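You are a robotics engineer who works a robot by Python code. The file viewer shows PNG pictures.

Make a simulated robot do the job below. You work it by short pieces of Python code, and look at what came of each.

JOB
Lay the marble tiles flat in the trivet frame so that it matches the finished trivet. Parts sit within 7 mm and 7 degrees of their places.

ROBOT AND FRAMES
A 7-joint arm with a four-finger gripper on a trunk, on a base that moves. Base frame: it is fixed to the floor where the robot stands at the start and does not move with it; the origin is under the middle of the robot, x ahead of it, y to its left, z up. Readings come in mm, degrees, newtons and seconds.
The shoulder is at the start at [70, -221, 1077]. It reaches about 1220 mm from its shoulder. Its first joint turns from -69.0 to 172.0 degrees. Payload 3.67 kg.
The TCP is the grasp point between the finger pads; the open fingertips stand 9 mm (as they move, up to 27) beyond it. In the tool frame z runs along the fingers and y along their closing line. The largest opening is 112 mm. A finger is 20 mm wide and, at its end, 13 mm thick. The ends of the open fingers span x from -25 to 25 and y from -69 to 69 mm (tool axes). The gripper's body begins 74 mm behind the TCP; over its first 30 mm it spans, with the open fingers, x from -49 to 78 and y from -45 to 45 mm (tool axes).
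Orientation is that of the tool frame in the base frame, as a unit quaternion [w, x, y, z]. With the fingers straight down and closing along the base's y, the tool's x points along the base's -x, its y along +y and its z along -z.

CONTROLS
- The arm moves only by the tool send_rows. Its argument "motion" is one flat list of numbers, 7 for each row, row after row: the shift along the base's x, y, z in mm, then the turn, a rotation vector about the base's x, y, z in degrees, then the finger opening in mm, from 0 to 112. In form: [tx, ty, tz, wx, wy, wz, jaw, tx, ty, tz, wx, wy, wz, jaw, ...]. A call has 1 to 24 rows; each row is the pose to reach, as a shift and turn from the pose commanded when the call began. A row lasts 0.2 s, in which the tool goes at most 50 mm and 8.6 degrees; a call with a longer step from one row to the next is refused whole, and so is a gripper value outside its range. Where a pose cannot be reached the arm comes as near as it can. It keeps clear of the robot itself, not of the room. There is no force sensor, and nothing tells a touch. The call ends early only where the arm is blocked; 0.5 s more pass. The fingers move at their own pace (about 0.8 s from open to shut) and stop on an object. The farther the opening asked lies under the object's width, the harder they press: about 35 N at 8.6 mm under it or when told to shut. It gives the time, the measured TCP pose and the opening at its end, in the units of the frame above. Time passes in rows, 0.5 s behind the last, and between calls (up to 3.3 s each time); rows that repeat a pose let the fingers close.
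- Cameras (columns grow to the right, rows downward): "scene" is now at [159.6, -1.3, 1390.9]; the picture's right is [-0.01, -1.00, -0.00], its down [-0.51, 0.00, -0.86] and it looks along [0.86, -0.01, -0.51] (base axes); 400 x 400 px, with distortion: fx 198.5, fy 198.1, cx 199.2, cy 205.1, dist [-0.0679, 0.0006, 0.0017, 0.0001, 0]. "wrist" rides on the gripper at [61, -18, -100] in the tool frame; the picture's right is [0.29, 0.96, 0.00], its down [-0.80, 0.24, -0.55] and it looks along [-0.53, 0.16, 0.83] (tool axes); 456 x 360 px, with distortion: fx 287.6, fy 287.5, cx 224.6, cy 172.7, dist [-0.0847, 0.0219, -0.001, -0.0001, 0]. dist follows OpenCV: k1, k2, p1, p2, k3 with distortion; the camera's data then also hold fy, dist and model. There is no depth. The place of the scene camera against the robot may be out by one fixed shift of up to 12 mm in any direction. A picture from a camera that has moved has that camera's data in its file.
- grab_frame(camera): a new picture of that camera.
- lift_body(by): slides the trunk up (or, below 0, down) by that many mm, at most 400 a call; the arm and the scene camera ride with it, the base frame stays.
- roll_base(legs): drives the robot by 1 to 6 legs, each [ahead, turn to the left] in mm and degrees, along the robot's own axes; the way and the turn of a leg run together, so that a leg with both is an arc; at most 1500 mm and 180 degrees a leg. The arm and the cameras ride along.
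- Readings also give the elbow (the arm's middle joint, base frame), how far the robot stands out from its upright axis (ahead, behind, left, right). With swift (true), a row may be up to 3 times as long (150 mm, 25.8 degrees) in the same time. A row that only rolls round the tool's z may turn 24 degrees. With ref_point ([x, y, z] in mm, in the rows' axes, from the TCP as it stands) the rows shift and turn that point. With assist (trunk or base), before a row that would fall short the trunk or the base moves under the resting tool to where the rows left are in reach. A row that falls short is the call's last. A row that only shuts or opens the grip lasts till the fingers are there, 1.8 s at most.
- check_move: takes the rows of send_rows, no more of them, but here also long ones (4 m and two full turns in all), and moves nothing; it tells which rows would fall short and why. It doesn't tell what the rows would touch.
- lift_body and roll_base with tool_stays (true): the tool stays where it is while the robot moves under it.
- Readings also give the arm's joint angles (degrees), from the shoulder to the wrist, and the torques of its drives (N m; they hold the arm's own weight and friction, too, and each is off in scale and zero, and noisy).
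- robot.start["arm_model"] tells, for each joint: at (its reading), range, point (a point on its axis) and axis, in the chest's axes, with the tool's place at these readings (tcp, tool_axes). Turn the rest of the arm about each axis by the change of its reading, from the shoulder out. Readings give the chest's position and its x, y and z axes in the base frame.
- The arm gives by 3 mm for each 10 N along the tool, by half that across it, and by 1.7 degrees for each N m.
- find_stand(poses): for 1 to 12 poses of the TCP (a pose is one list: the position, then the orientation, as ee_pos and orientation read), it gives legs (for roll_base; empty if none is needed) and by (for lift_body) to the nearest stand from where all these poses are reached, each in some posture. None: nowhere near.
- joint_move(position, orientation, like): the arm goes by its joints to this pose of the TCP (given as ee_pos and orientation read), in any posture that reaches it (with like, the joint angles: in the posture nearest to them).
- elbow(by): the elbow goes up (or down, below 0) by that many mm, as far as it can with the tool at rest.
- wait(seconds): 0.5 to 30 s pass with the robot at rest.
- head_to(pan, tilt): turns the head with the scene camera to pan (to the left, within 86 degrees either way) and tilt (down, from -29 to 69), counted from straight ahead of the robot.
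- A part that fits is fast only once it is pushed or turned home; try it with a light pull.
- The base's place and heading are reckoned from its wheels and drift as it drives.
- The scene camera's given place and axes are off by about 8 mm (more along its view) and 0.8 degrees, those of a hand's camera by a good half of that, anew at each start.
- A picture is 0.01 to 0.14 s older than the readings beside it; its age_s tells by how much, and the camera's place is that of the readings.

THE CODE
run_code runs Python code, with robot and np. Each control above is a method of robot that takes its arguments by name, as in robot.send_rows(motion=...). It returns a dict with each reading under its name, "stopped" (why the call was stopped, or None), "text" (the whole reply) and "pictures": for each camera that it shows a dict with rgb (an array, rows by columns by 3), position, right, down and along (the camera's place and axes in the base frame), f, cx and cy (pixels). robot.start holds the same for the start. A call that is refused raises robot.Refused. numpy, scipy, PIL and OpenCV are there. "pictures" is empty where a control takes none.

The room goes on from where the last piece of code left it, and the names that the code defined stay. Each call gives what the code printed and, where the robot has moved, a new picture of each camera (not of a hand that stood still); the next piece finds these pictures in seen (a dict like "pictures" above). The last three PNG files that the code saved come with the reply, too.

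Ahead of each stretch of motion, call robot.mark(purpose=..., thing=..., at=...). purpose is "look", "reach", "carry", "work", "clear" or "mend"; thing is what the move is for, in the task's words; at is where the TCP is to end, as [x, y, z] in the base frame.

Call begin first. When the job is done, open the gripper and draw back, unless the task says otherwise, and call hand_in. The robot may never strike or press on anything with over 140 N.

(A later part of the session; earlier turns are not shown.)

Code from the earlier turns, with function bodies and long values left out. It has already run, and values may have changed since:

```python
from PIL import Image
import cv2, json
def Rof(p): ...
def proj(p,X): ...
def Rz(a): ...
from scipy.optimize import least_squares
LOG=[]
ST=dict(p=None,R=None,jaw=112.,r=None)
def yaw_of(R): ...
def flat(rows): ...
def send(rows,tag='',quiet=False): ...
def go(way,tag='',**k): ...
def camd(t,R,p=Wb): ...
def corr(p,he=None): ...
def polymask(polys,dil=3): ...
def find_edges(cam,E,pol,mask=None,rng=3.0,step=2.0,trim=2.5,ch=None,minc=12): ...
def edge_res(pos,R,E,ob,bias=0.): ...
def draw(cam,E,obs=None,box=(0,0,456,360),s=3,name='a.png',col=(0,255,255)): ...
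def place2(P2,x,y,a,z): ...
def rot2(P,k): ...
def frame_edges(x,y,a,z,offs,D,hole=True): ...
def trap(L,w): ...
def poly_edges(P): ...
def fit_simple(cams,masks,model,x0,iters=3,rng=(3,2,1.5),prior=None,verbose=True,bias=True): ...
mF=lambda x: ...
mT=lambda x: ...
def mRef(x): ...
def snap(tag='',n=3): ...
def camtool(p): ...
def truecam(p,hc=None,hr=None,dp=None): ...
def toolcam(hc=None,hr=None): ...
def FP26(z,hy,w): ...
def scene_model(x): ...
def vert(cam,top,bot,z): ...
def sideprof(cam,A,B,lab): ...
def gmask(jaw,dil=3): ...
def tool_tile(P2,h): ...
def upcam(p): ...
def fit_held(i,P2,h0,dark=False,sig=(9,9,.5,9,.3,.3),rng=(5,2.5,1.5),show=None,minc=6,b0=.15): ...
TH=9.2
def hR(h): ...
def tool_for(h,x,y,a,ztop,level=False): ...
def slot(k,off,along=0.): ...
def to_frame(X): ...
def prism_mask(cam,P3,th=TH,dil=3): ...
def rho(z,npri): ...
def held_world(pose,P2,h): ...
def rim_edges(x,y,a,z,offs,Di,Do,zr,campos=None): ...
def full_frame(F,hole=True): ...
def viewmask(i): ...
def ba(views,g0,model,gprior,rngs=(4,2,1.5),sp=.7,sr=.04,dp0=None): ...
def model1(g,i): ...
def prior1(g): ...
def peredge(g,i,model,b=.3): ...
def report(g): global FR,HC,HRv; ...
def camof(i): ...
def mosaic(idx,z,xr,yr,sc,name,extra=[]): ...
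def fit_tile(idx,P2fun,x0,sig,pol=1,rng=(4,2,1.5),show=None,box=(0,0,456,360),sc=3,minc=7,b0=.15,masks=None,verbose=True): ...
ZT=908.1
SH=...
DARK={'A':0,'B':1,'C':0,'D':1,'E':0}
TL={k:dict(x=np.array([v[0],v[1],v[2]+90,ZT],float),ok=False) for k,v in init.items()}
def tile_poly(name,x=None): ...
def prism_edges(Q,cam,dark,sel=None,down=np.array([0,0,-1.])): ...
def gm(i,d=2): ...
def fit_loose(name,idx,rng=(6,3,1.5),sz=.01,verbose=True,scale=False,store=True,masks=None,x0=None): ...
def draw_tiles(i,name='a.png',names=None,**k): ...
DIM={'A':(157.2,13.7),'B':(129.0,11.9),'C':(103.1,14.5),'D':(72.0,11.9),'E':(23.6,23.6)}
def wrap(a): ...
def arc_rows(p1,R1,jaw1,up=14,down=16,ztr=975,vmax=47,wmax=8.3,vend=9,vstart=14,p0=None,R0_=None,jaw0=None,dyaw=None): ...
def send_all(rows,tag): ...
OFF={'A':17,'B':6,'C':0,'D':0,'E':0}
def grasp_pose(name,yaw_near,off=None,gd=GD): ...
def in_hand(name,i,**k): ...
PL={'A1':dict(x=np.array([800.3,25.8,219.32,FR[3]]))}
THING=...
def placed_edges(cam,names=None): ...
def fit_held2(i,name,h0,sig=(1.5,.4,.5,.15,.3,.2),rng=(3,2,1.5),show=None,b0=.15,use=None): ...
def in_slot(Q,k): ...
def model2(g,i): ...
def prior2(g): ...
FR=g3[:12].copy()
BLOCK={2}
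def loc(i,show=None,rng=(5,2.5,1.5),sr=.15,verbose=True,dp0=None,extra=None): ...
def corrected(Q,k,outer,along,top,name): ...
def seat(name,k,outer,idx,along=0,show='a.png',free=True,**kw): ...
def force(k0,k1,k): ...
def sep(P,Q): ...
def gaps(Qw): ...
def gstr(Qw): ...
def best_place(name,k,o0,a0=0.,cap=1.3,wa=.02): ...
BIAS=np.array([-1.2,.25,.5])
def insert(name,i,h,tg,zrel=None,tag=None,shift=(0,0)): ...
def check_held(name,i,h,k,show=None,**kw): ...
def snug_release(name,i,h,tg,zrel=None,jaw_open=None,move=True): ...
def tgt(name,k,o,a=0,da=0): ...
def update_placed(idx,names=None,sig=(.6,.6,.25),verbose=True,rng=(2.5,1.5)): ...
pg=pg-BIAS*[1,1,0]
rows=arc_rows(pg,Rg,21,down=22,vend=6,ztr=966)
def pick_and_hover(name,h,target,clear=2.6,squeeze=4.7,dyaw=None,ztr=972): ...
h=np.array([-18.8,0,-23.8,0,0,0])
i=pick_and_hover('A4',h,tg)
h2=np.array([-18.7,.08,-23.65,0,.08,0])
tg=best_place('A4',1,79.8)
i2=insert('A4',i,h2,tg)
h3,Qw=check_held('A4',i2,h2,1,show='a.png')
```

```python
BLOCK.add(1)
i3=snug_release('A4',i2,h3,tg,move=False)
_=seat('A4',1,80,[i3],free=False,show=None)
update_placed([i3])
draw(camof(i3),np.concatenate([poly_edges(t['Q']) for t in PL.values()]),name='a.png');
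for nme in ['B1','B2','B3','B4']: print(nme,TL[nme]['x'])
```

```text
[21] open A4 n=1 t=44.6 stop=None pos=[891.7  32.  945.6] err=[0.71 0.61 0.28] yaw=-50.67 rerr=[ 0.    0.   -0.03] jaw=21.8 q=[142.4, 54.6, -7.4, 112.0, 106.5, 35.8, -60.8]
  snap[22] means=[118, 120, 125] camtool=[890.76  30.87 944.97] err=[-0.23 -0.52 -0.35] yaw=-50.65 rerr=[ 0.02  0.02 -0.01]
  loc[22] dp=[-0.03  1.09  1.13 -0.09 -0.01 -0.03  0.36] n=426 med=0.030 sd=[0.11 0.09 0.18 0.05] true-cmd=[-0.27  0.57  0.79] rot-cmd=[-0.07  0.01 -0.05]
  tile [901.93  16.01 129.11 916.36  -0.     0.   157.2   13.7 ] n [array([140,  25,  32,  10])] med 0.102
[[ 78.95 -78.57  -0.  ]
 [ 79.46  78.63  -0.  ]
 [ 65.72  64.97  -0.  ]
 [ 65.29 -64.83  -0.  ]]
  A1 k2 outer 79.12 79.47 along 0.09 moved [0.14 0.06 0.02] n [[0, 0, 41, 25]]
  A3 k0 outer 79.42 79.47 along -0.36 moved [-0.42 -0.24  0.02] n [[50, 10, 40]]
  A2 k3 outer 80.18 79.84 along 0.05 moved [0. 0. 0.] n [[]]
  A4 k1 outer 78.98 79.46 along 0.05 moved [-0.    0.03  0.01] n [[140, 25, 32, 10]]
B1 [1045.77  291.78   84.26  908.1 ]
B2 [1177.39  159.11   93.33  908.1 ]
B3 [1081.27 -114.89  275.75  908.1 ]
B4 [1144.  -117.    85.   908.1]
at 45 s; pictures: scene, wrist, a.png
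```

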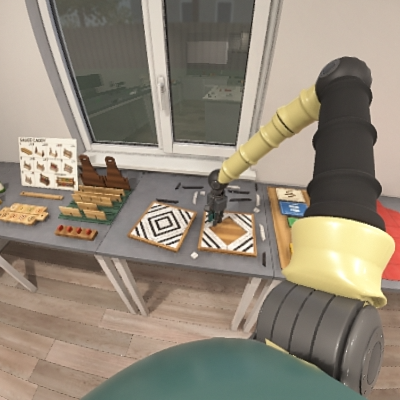

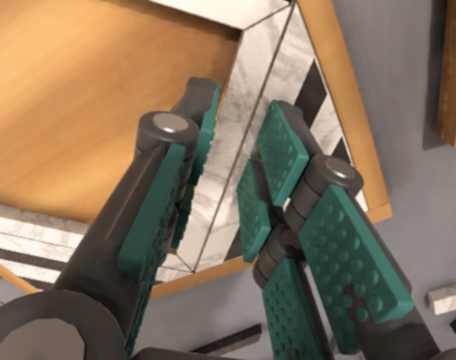

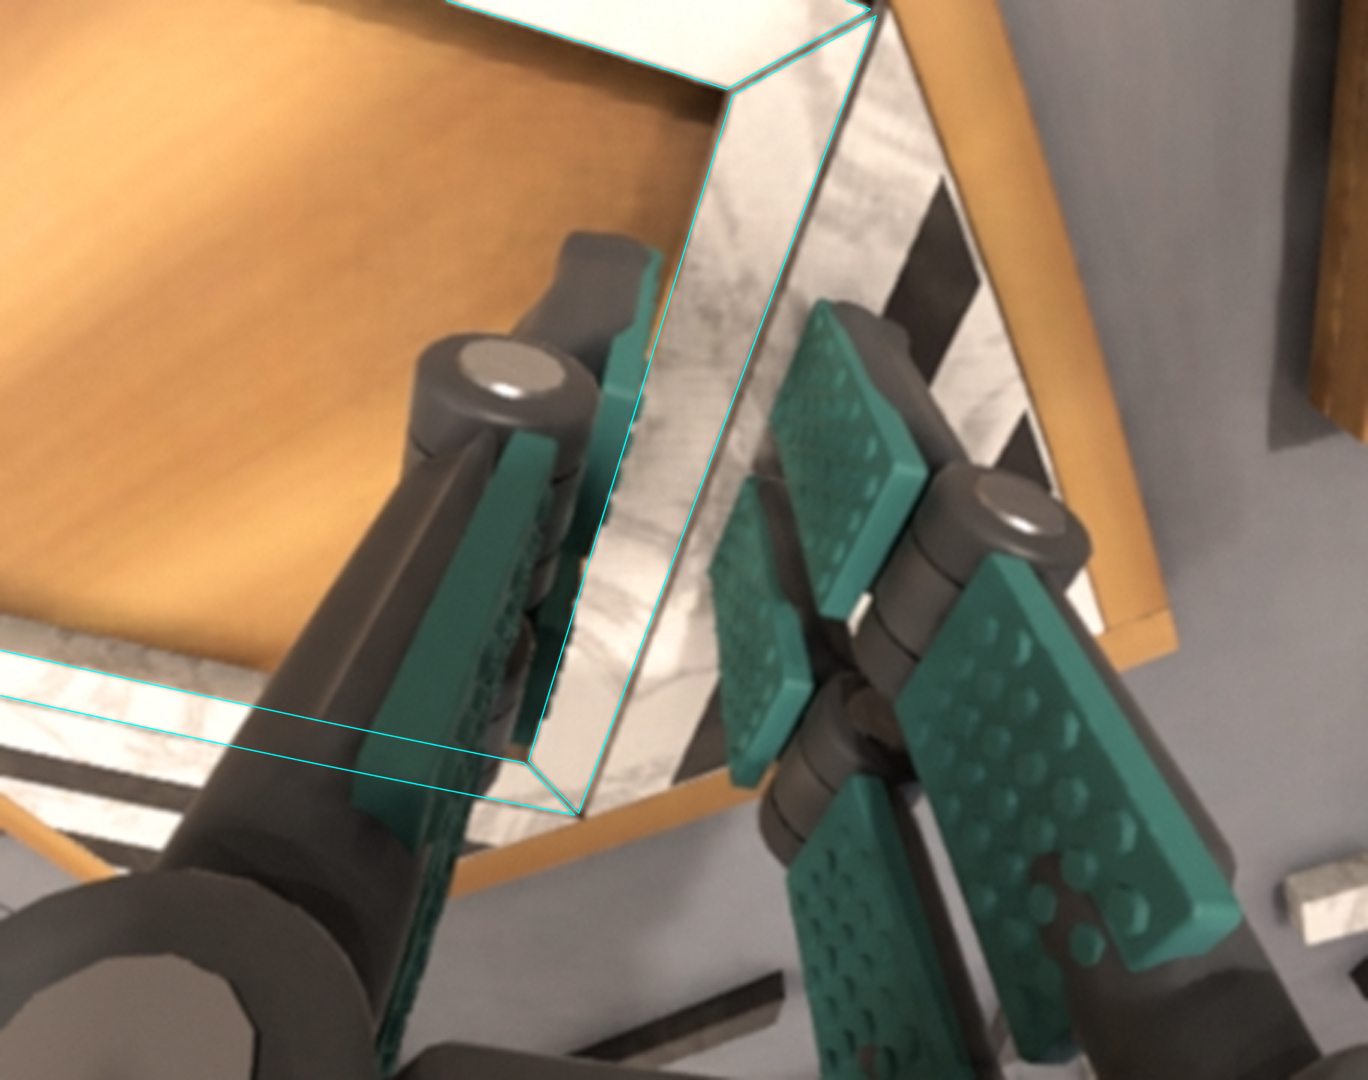

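```python
for k_ in (10,11,12,13): LOG[k_]['holding']=True
for nme,v in [('B1',[0,2,20,21,22]),('B2',[0,2,3]),('C1',[0,2,3]),('D1',[0,2]),('D2',[3,4,5]),('B3',[3,4,5,20,22]),('B4',[3,20,22]),('C3',[10,20,22]),('C2',[3,9,20,22])]:
    fit_loose(nme,v)
draw_tiles(22,'a.png',names=[n for n in TL if not TL[n].get('gone')]); draw_tiles(15,'b.png',names=[n for n in TL if not TL[n].get('gone')])
OFF['B']=7
pg,Rg=grasp_pose('B1',-96); pg=pg-np.array([-.5,.4,0])
rows=arc_rows(pg,Rg,19,down=26,vend=6); print(pg,len(rows),robot.check_move(motion=flat(rows))['text'])
```

```text
B1 [1045.46  291.63   84.29  908.1     0.      0.  ] n [75, 53, 0, 0, 0] med 0.07 sd [0.16 0.71 0.25 0.01]
  B2 [1177.49  157.84   93.12  908.1    -0.      0.  ] n [44, 70, 76] med 0.1 sd [0.11 0.41 0.18 0.01]
  C1 [1083.01  138.82   -4.35  908.1     0.     -0.  ] n [60, 85, 27] med 0.09 sd [0.32 0.1  0.22 0.01]
  D1 [1187.4   245.46  163.85  908.1     0.     -0.  ] n [42, 39] med 0.04 sd [1.03 0.38 0.89 0.01]
  D2 [1127.82    2.48  -30.69  908.09    0.     -0.  ] n [193, 136, 168] med 0.2 sd [0.14 0.09 0.17 0.01]
  B3 [1081.11 -114.79  275.7   908.1     0.     -0.01] n [117, 295, 215, 127, 113] med 0.11 sd [0.04 0.1  0.06 0.01]
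  B4 [1149.37 -113.32   84.78  908.1     0.      0.  ] n [120, 0, 0] med 0.07 sd [0.11 0.3  0.23 0.01]
  C3 [1080.  -212.   172.   908.1    0.     0. ] n [0, 0, 0] med 0.0 sd [10.   10.   10.    0.01]
  C2 [1195.59  -74.03  267.89  908.1    -0.      0.  ] n [0, 61, 0, 0] med 0.1 sd [0.36 0.2  0.57 0.01]
[1046.66  298.2   930.7 ] 10 every row is in reach
at 45 s; pictures: scene, wrist, a.png, b.png
```

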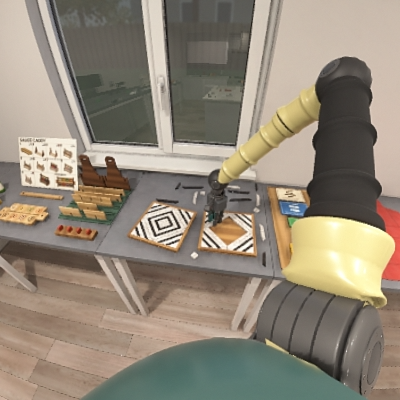

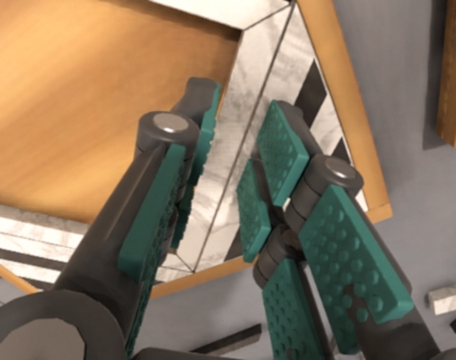

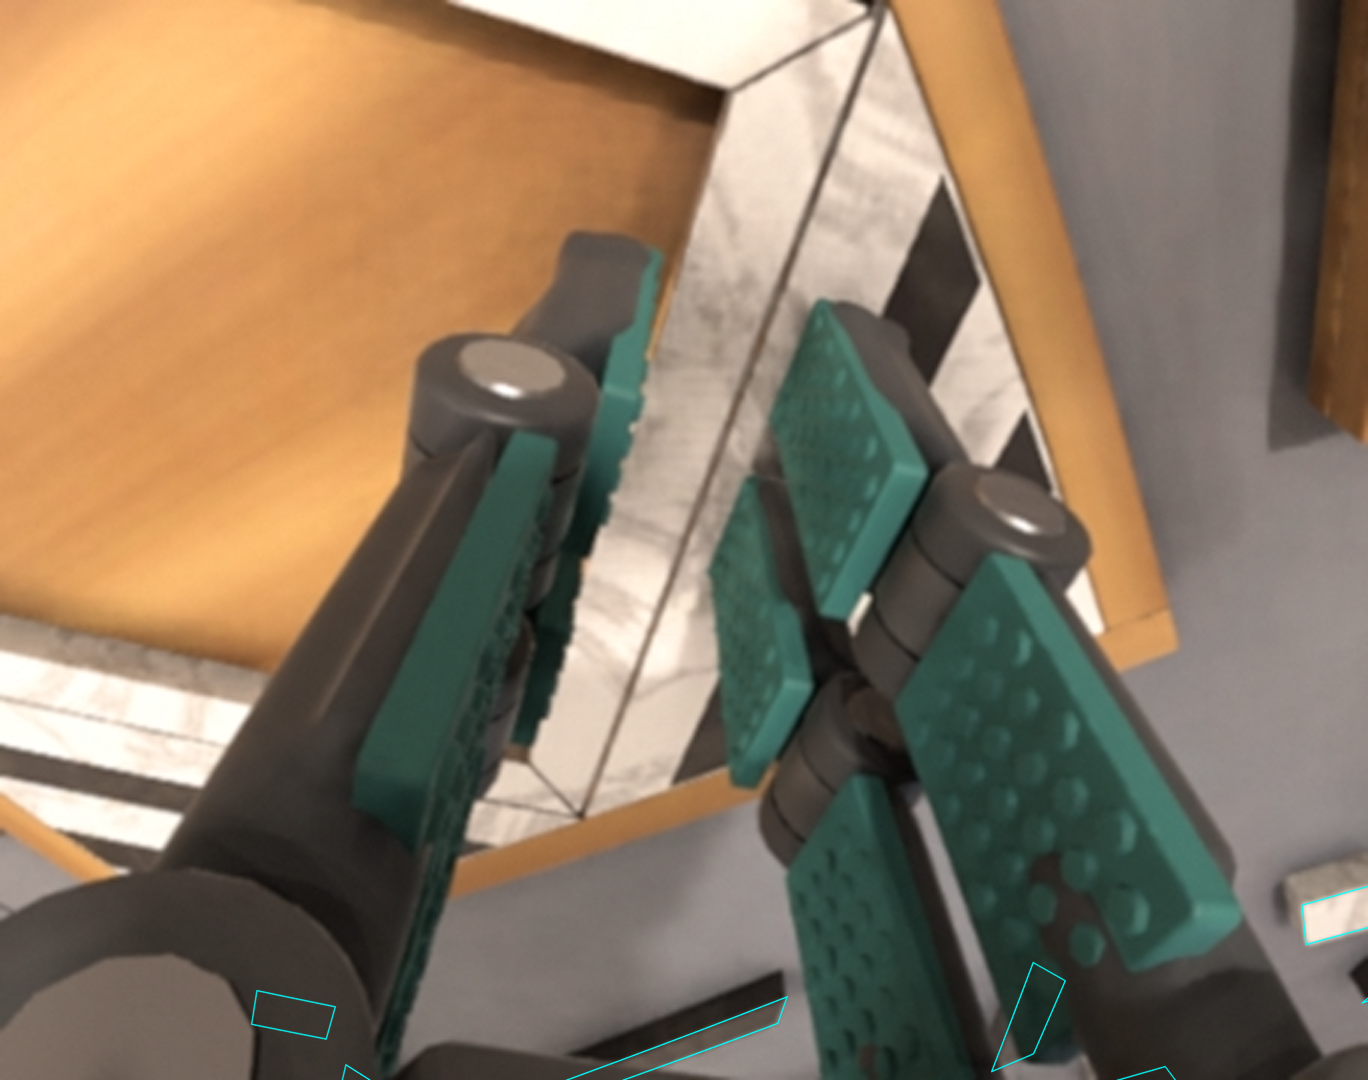

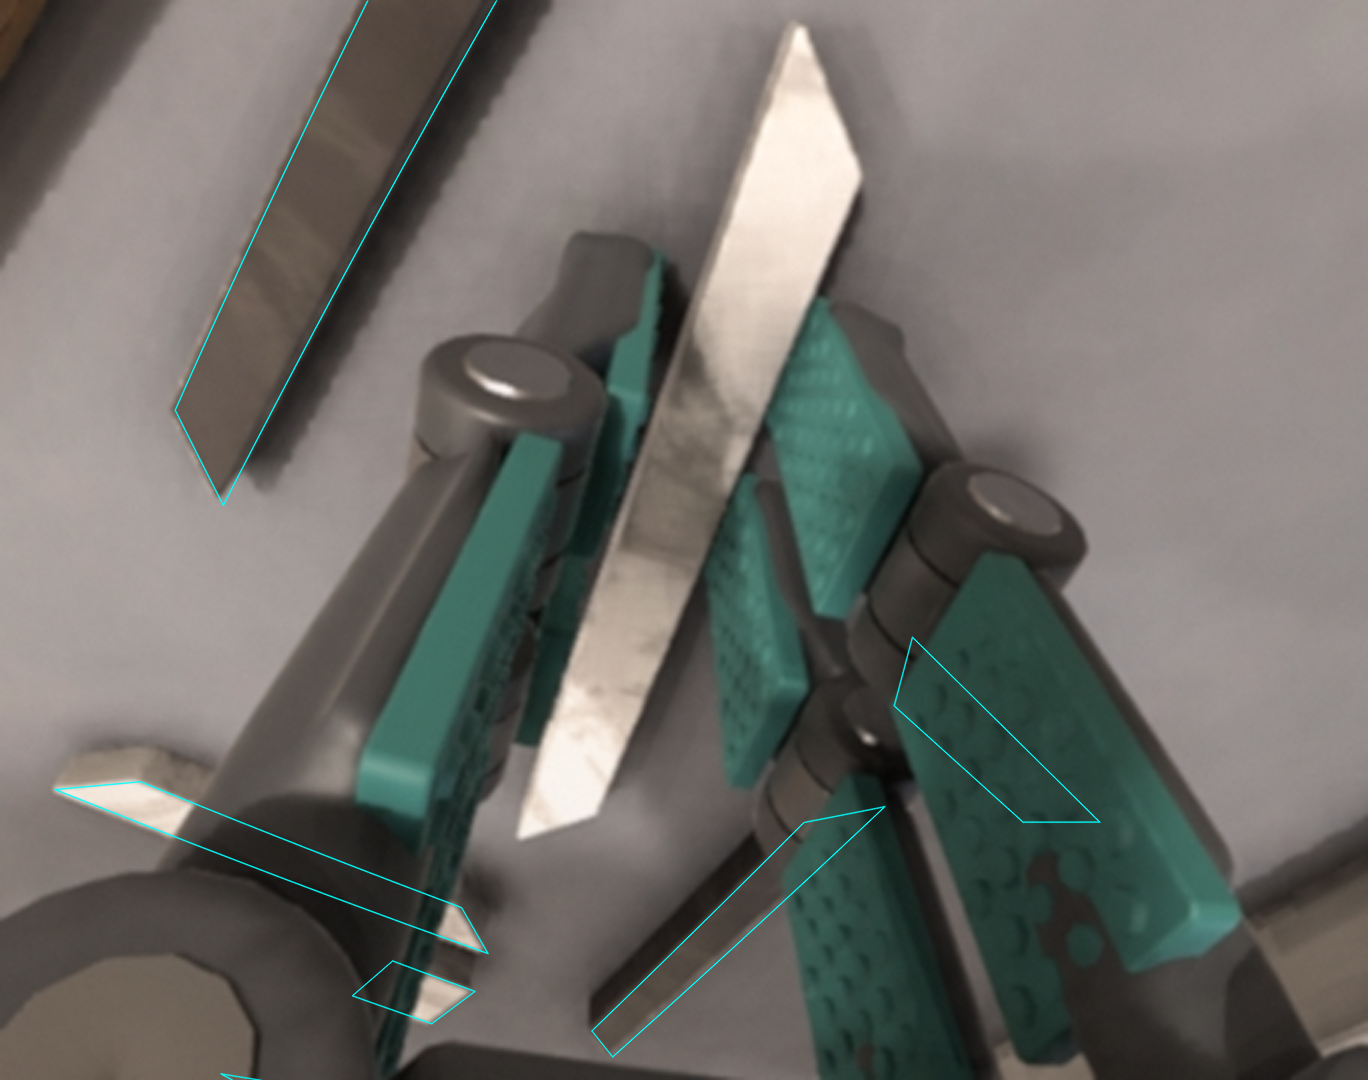

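```python
rows=arc_rows(pg,Rg,18.5,down=26,vend=5)
robot.mark(purpose="reach",thing=THING['B'],at=list(pg))
r=send(rows,'at B1'); i=snap('at B1')
h=in_hand('B1',i)
```

```text
[22] at B1 n=11 t=47.3 stop=None pos=[1046.4  298.8  931.2] err=[-0.26  0.6   0.5 ] yaw=-95.51 rerr=[-0.24  0.09  0.19] jaw=19.0 q=[111.0, 34.3, 19.6, 72.4, 136.4, 47.1, -32.5]
  snap[23] means=[106, 106, 100] camtool=[1044.39  300.5   931.83] err=[-2.27  2.3   1.13] yaw=-95.37 rerr=[-0.16  0.24  0.34]
  B1 [1046.35  295.83   84.32  912.79    0.      0.  ] n [148] med 0.19 sd [0.06 0.13 0.09 0.21]
  in hand [ -4.4   -2.46 -19.04  -0.31   0.     0.  ]
at 47 s; pictures: scene, wrist, a.png
```

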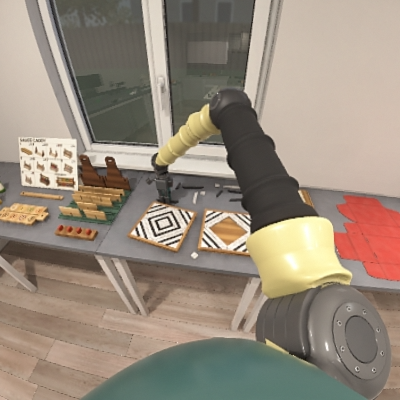

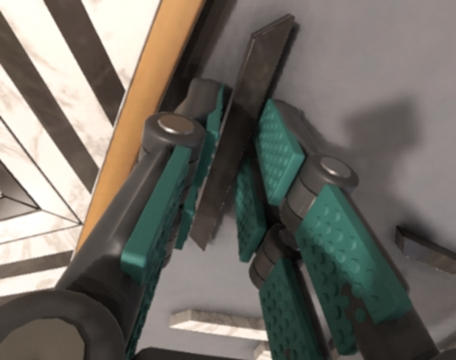

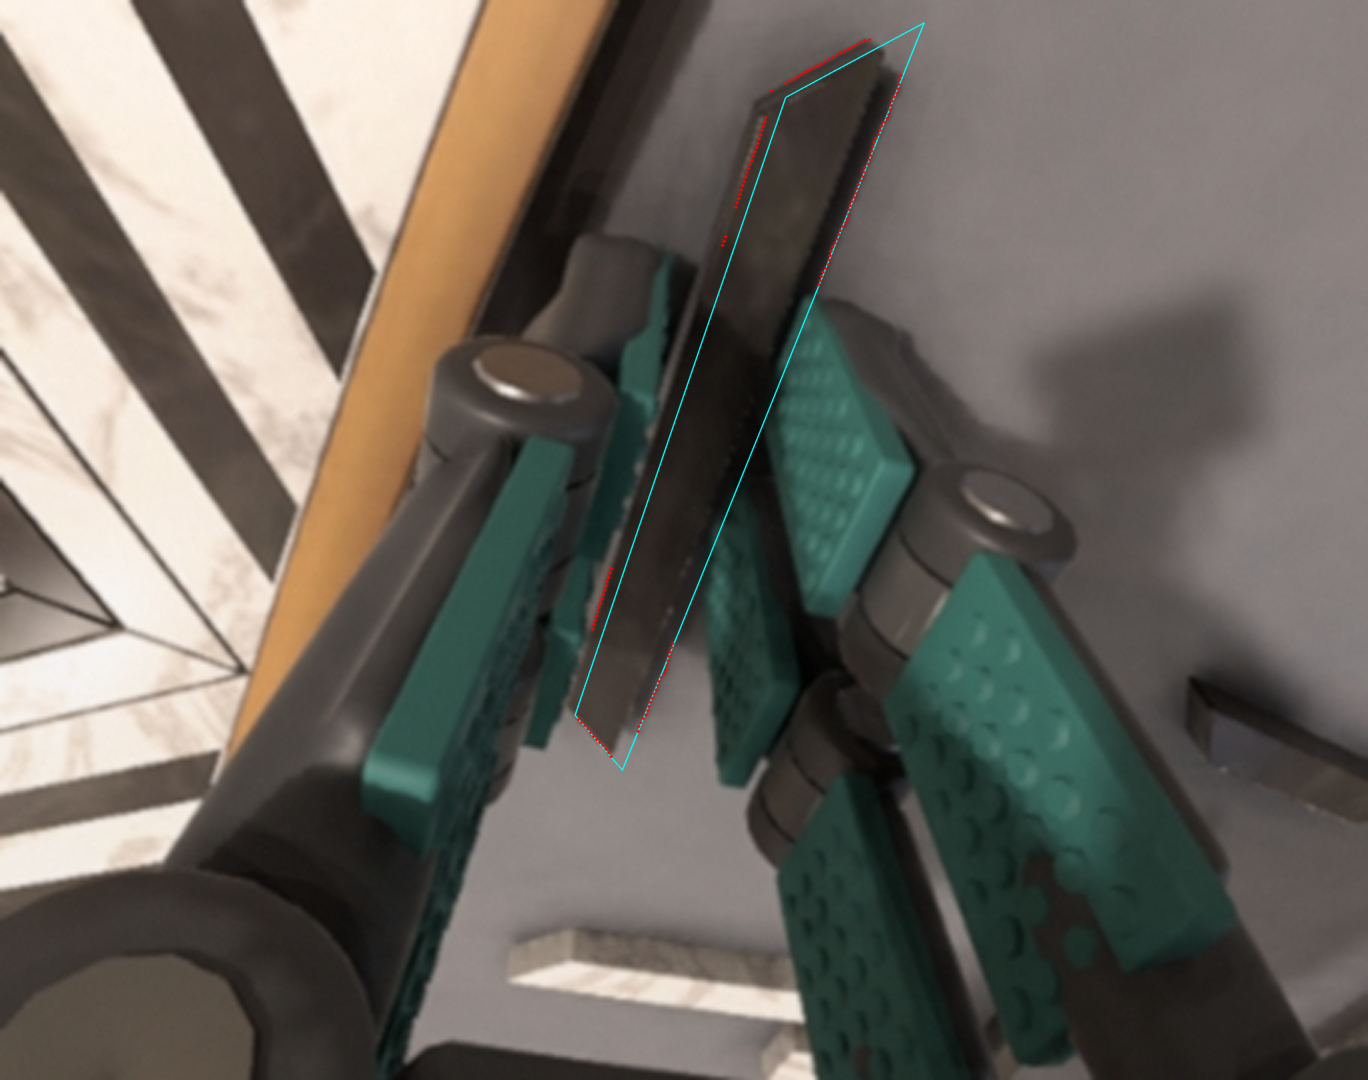

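```python
BOBS={39:[np.array([-1.3,-.1])],-51:[np.array([-.5,.65])]}
def bias_at(yaw):
    b1,b2=np.mean(BOBS[39],0),np.mean(BOBS[-51],0)
    d=np.linalg.solve((Rz(39.3)-Rz(-50.7))[:2,:2],b1-b2); b0=b1-Rz(39.3)[:2,:2]@d
    for k,v in BOBS.items():
        if abs(wrap(k-yaw))<10: return np.r_[np.mean(v,0),.6]
    return np.r_[b0+Rz(yaw)[:2,:2]@d,.6]
def pick_and_hover(name,h,target,clear=2.8,squeeze=4.7,dyaw=None,ztr=972):
    w=DIM[name[0]][1]; jaw=round(w-squeeze,1)
    pt,Rt=tool_for(h,*target,FR[3]+TH+clear); pt=pt-bias_at(yaw_of(Rt))
    robot.mark(purpose="carry",thing=THING[name[0]],at=[float(v) for v in pt-[0,0,clear+3]])
    rows=[(ST['p'].copy(),ST['R'],jaw)]+arc_rows(pt,Rt,jaw,up=24,down=10,ztr=ztr,vstart=9,vend=4,jaw0=jaw,dyaw=dyaw)
    r=send_all(rows,'over slot '+name); i=snap('over slot '+name); LOG[i]['held']=(SH[name[0]],h); LOG[i]['name']=name; TL[name]['gone']=True
    return i
print(bias_at(-141),bias_at(129))
tg=best_place('B1',1,63.6,cap=2)
h=np.array([-7.5,0,-22.9,0,0,0])
i=pick_and_hover('B1',h,tg)
h2,Qw=check_held('B1',i,h,1,show='b.png',rng=(5,3,1.5),sig=(3,.4,.6,.15,.3,.2)); update_placed([i],['A1','A3']); print(gstr(Qw))
draw(camof(i),np.concatenate([poly_edges(t['Q']) for t in PL.values()]),LOG[i]['obs']['uv'],name='a.png');
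```

```text
[ 0.25 -0.15  0.6 ] [-0.55 -0.9   0.6 ]
  best B1 [63.46 -0.16 -0.02] {'A1': 1.11, 'A3': 1.11, 'A4': 1.89}
[23] over slot B1 n=12 t=50.3 stop=None pos=[886.7  10.6 950.9] err=[ 0.38 -1.01  0.23] yaw=-50.67 rerr=[-0.31  0.15  0.05] jaw=11.9 q=[146.0, 55.8, -10.7, 113.4, 105.5, 36.7, -61.6]
  snap[24] means=[123, 117, 120] camtool=[884.06  11.18 950.3 ] err=[-2.26 -0.43 -0.37] yaw=-50.51 rerr=[-0.34  0.13  0.21]
  loc[24] dp=[ 1.51  1.11  1.24 -0.09 -0.    0.02  0.35] n=645 med=0.035 sd=[0.1  0.1  0.14 0.04] true-cmd=[-0.75  0.68  0.87] rot-cmd=[-0.43  0.13  0.24]
  held [ -8.8    0.12 -22.96  -0.13  -0.12   0.  ] d [-1.3   0.12 -0.06 -0.13 -0.12  0.  ] n [89 28] res [0.05, -0.03]
[[63.14, -65.86, 12.35], [62.96, 63.14, 12.06], [51.08, 51.22, 12.17], [51.23, -53.98, 12.4]] {'A1': 2.31, 'A3': -0.09, 'A4': 2.18} tcp z 951.53
  A1 k2 outer 79.21 79.53 along -0.01 moved [0.02 0.12 0.01] n [[0, 0, 6, 4]]
  A3 k0 outer 79.51 79.43 along -0.45 moved [-0.06 -0.08  0.05] n [[53, 7, 52]]
{'A1': 2.41, 'A3': -0.13, 'A4': 2.18}
at 50 s; pictures: scene, wrist, b.png, a.png
```

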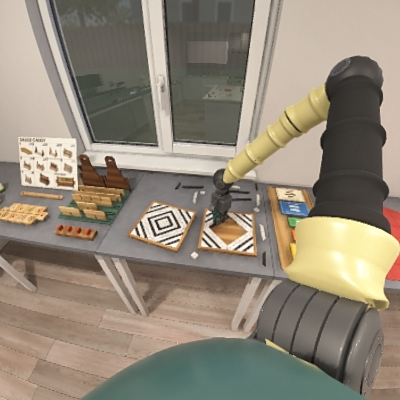

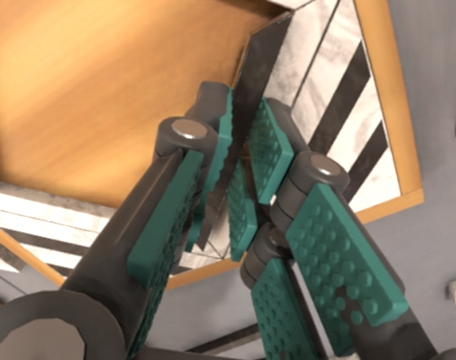

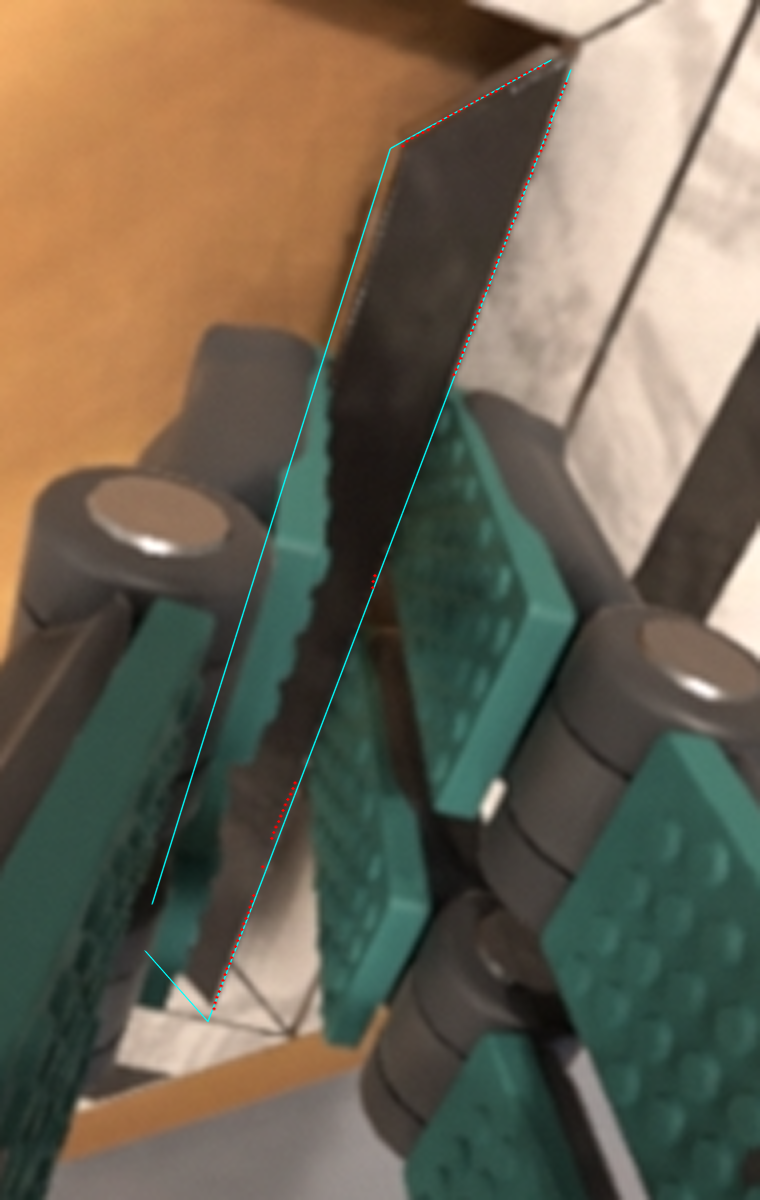

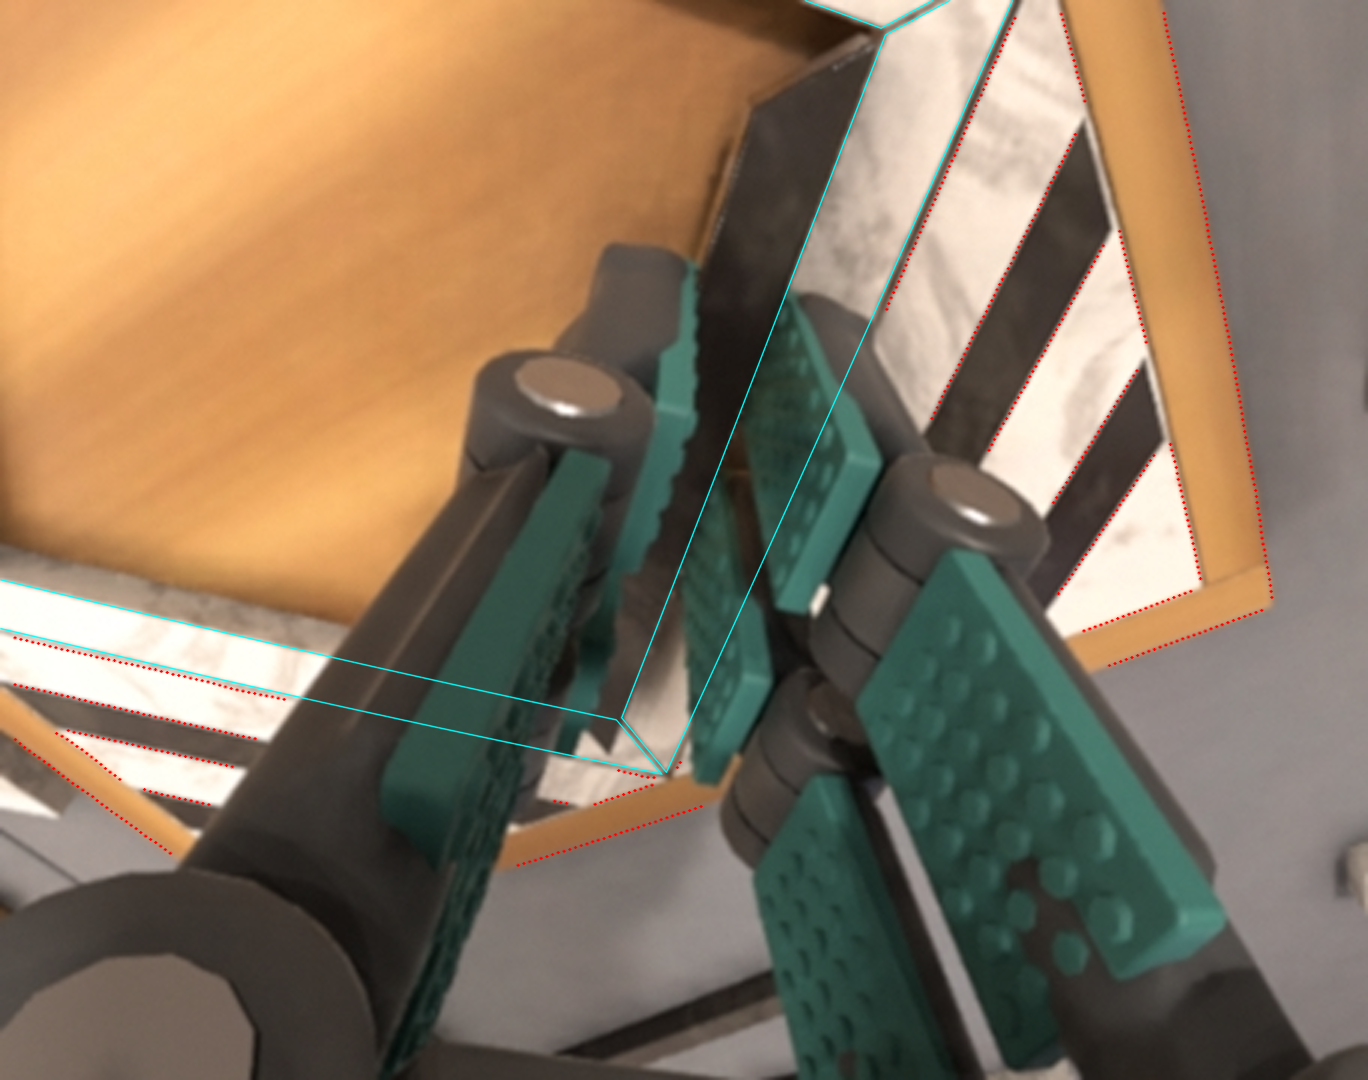

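```python
def fit_held2(i,name,h0,sig=(1.5,.4,.5,.15,.3,.2),rng=(3,2,1.5),show=None,b0=.15,dil=1,dims=False):
    P2=SH[name[0]]; dark=DARK[name[0]]; c=upcam(LOG[i]['p']); m=gmask(LOG[i]['r']['gripper_width'],dil); Rc=Rof(c)
    x0=np.r_[h0,0,0]; x=x0.copy(); sg=np.r_[sig,2 if dims else .01,.5 if dims else .01]; L,w_=DIM[name[0]]
    def mod(x): return poly_edges(tool_tile(P2 if name[0]=='E' else trap(L+x[6],w_+x[7]),x[:6]))
    E=mod(x); w=np.ones(4)
    for j,(A,B) in enumerate(E):
        n=np.cross(B-A,[0,0,1.]); v=c['position']-(A+B)/2
        if v@n>0: w[j]=.6
    for rg in rng:
        ob=find_edges(c,mod(x),np.full(4,-1 if dark else 1),m,rng=rg,minc=5,step=1.2,trim=2,ch=[[.6,.4,0] if dark else [.1,.45,.45]]*4); ob['w']=np.sqrt(ob['w'])*w[ob['i']]
        def f(x): return np.r_[edge_res(c['position'],Rc,mod(x),ob,.3 if dark else b0)*ob['w']*.55,(x-x0)/sg*.5]
        o=least_squares(f,x,loss=lambda z:rho(z,8),f_scale=.12); x=o.x
    r=edge_res(c['position'],Rc,mod(x),ob,.3 if dark else b0)
    print('  held',x,'d',(x-x0)[:6],'n',np.bincount(ob['i']),'res',[round(float(np.median(r[ob['i']==k])),2) for k in np.unique(ob['i'])])
    if show: draw(c,mod(x),ob['uv'],(150,0,340,300),4,show)
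    return x[:6]
h2=fit_held2(i,'B1',h,show='a.png',sig=(3,.4,.6,.15,.3,.2))
_=fit_held2(i,'B1',h,sig=(3,.4,.6,.15,.3,.2),dims=True)
_=fit_held2(23,'B1',h,sig=(3,3,2,2,.1,.1),show='b.png')
Qw=held_world(LOG[i]['true'],SH['B'],h2); print(in_slot(Qw,1),gstr(Qw))
```

```text
held [ -6.51   0.04 -23.02  -0.1   -0.22  -0.    -0.     0.  ] d [ 0.99  0.04 -0.12 -0.1  -0.22 -0.  ] n [117  35  38   6] res [0.03, 0.01, -0.58, 0.12]
  held [ -6.4    0.13 -22.98  -0.12  -0.14   0.    -0.26   0.17] d [ 1.1   0.13 -0.08 -0.12 -0.14  0.  ] n [118  35  35   6] res [0.05, -0.05, -0.17, 0.01]
  held [ -6.05  -0.18 -22.83   0.25   0.     0.     0.    -0.  ] d [ 1.45 -0.18  0.07  0.25  0.    0.  ] n [26 34 93 17] res [0.32, -0.07, -0.01, -0.05]
[[ 63.25 -63.57  12.17]
 [ 63.    65.43  12.1 ]
 [ 51.12  53.5   12.18]
 [ 51.33 -51.7   12.24]] {'A1': 0.12, 'A3': 2.16, 'A4': 2.08}
at 50 s; pictures: a.png, b.png
```

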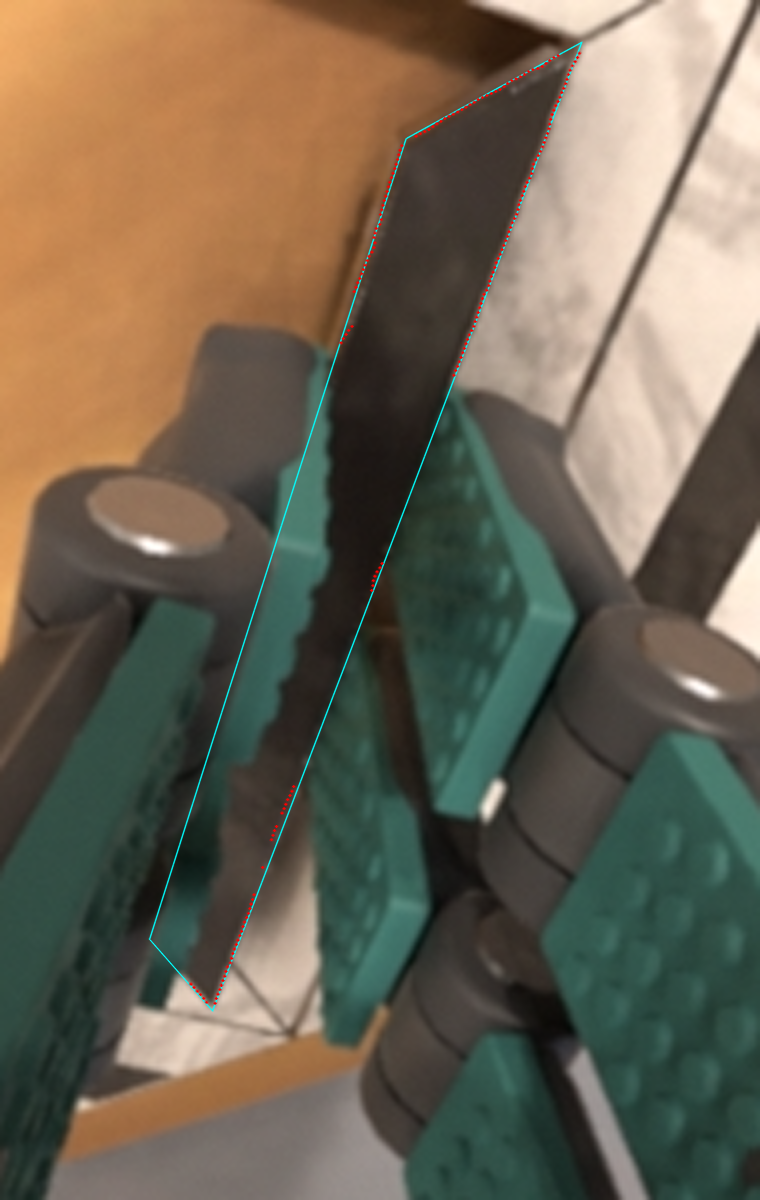

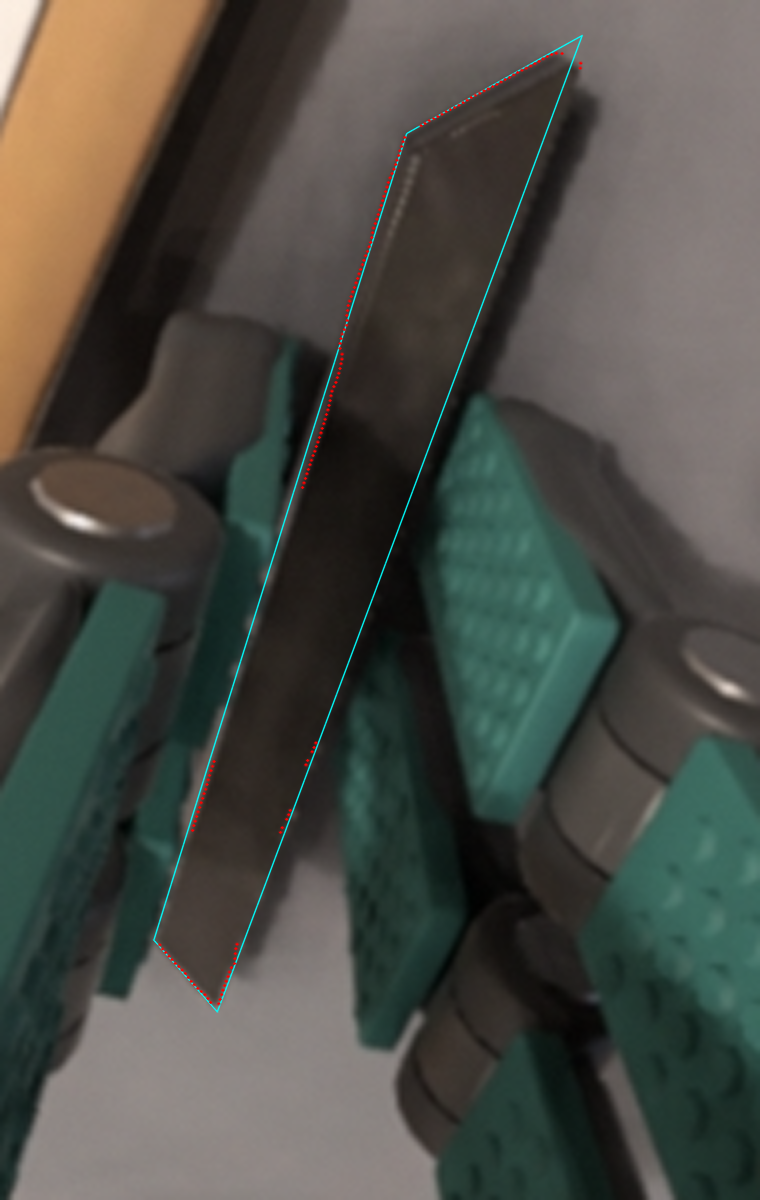

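```python
def zoomb(p,box,s,gain=2.2):
    x0,y0,x1,y1=box
    im=np.mean([q['rgb'][y0:y1,x0:x1].astype(np.float32)/q['rgb'].mean()*120 for q in p],0)
    return np.clip(cv2.resize(im,None,fx=s,fy=s,interpolation=cv2.INTER_CUBIC)*gain,0,255).astype(np.uint8)
def overlay(im,cam,E,box,s,col=(0,255,255)):
    x0,y0,_,_=box; im=np.ascontiguousarray(im)
    for A,B in E:
        uv=(proj(cam,A+np.outer(np.linspace(0,1,41),B-A))-[x0-.5,y0-.5])*s-.5
        for u in uv: cv2.circle(im,tuple((u*16).round().astype(int)),16,col,-1,cv2.LINE_AA,4)
    return im
def ends(i,name,h,box=(232,0,304,64),s=10,gain=1.9):
    c=upcam(LOG[i]['p']); Q=tool_tile(SH[name[0]],h); im=zoomb(LOG[i]['alts'],box,s,gain)
    o=overlay(overlay(im.copy(),c,poly_edges(Q),box,s),c,poly_edges(Q-[0,0,TH]),box,s,(255,0,0))
    return np.hstack([im,o])
hh=np.array([-7.5,.04,-23,0,0,0])
Image.fromarray(np.vstack([ends(24,'B1',hh),ends(24,'B1',hh,(180,200,252,264),gain=1.3)])).save('a.png')
Image.fromarray(np.vstack([ends(23,'B1',hh+[0,-.8,0,0,0,0]),ends(23,'B1',hh+[0,-.8,0,0,0,0],(180,200,252,264),gain=1.6)])).save('b.png')
```

```text
at 50 s; pictures: a.png, b.png
```

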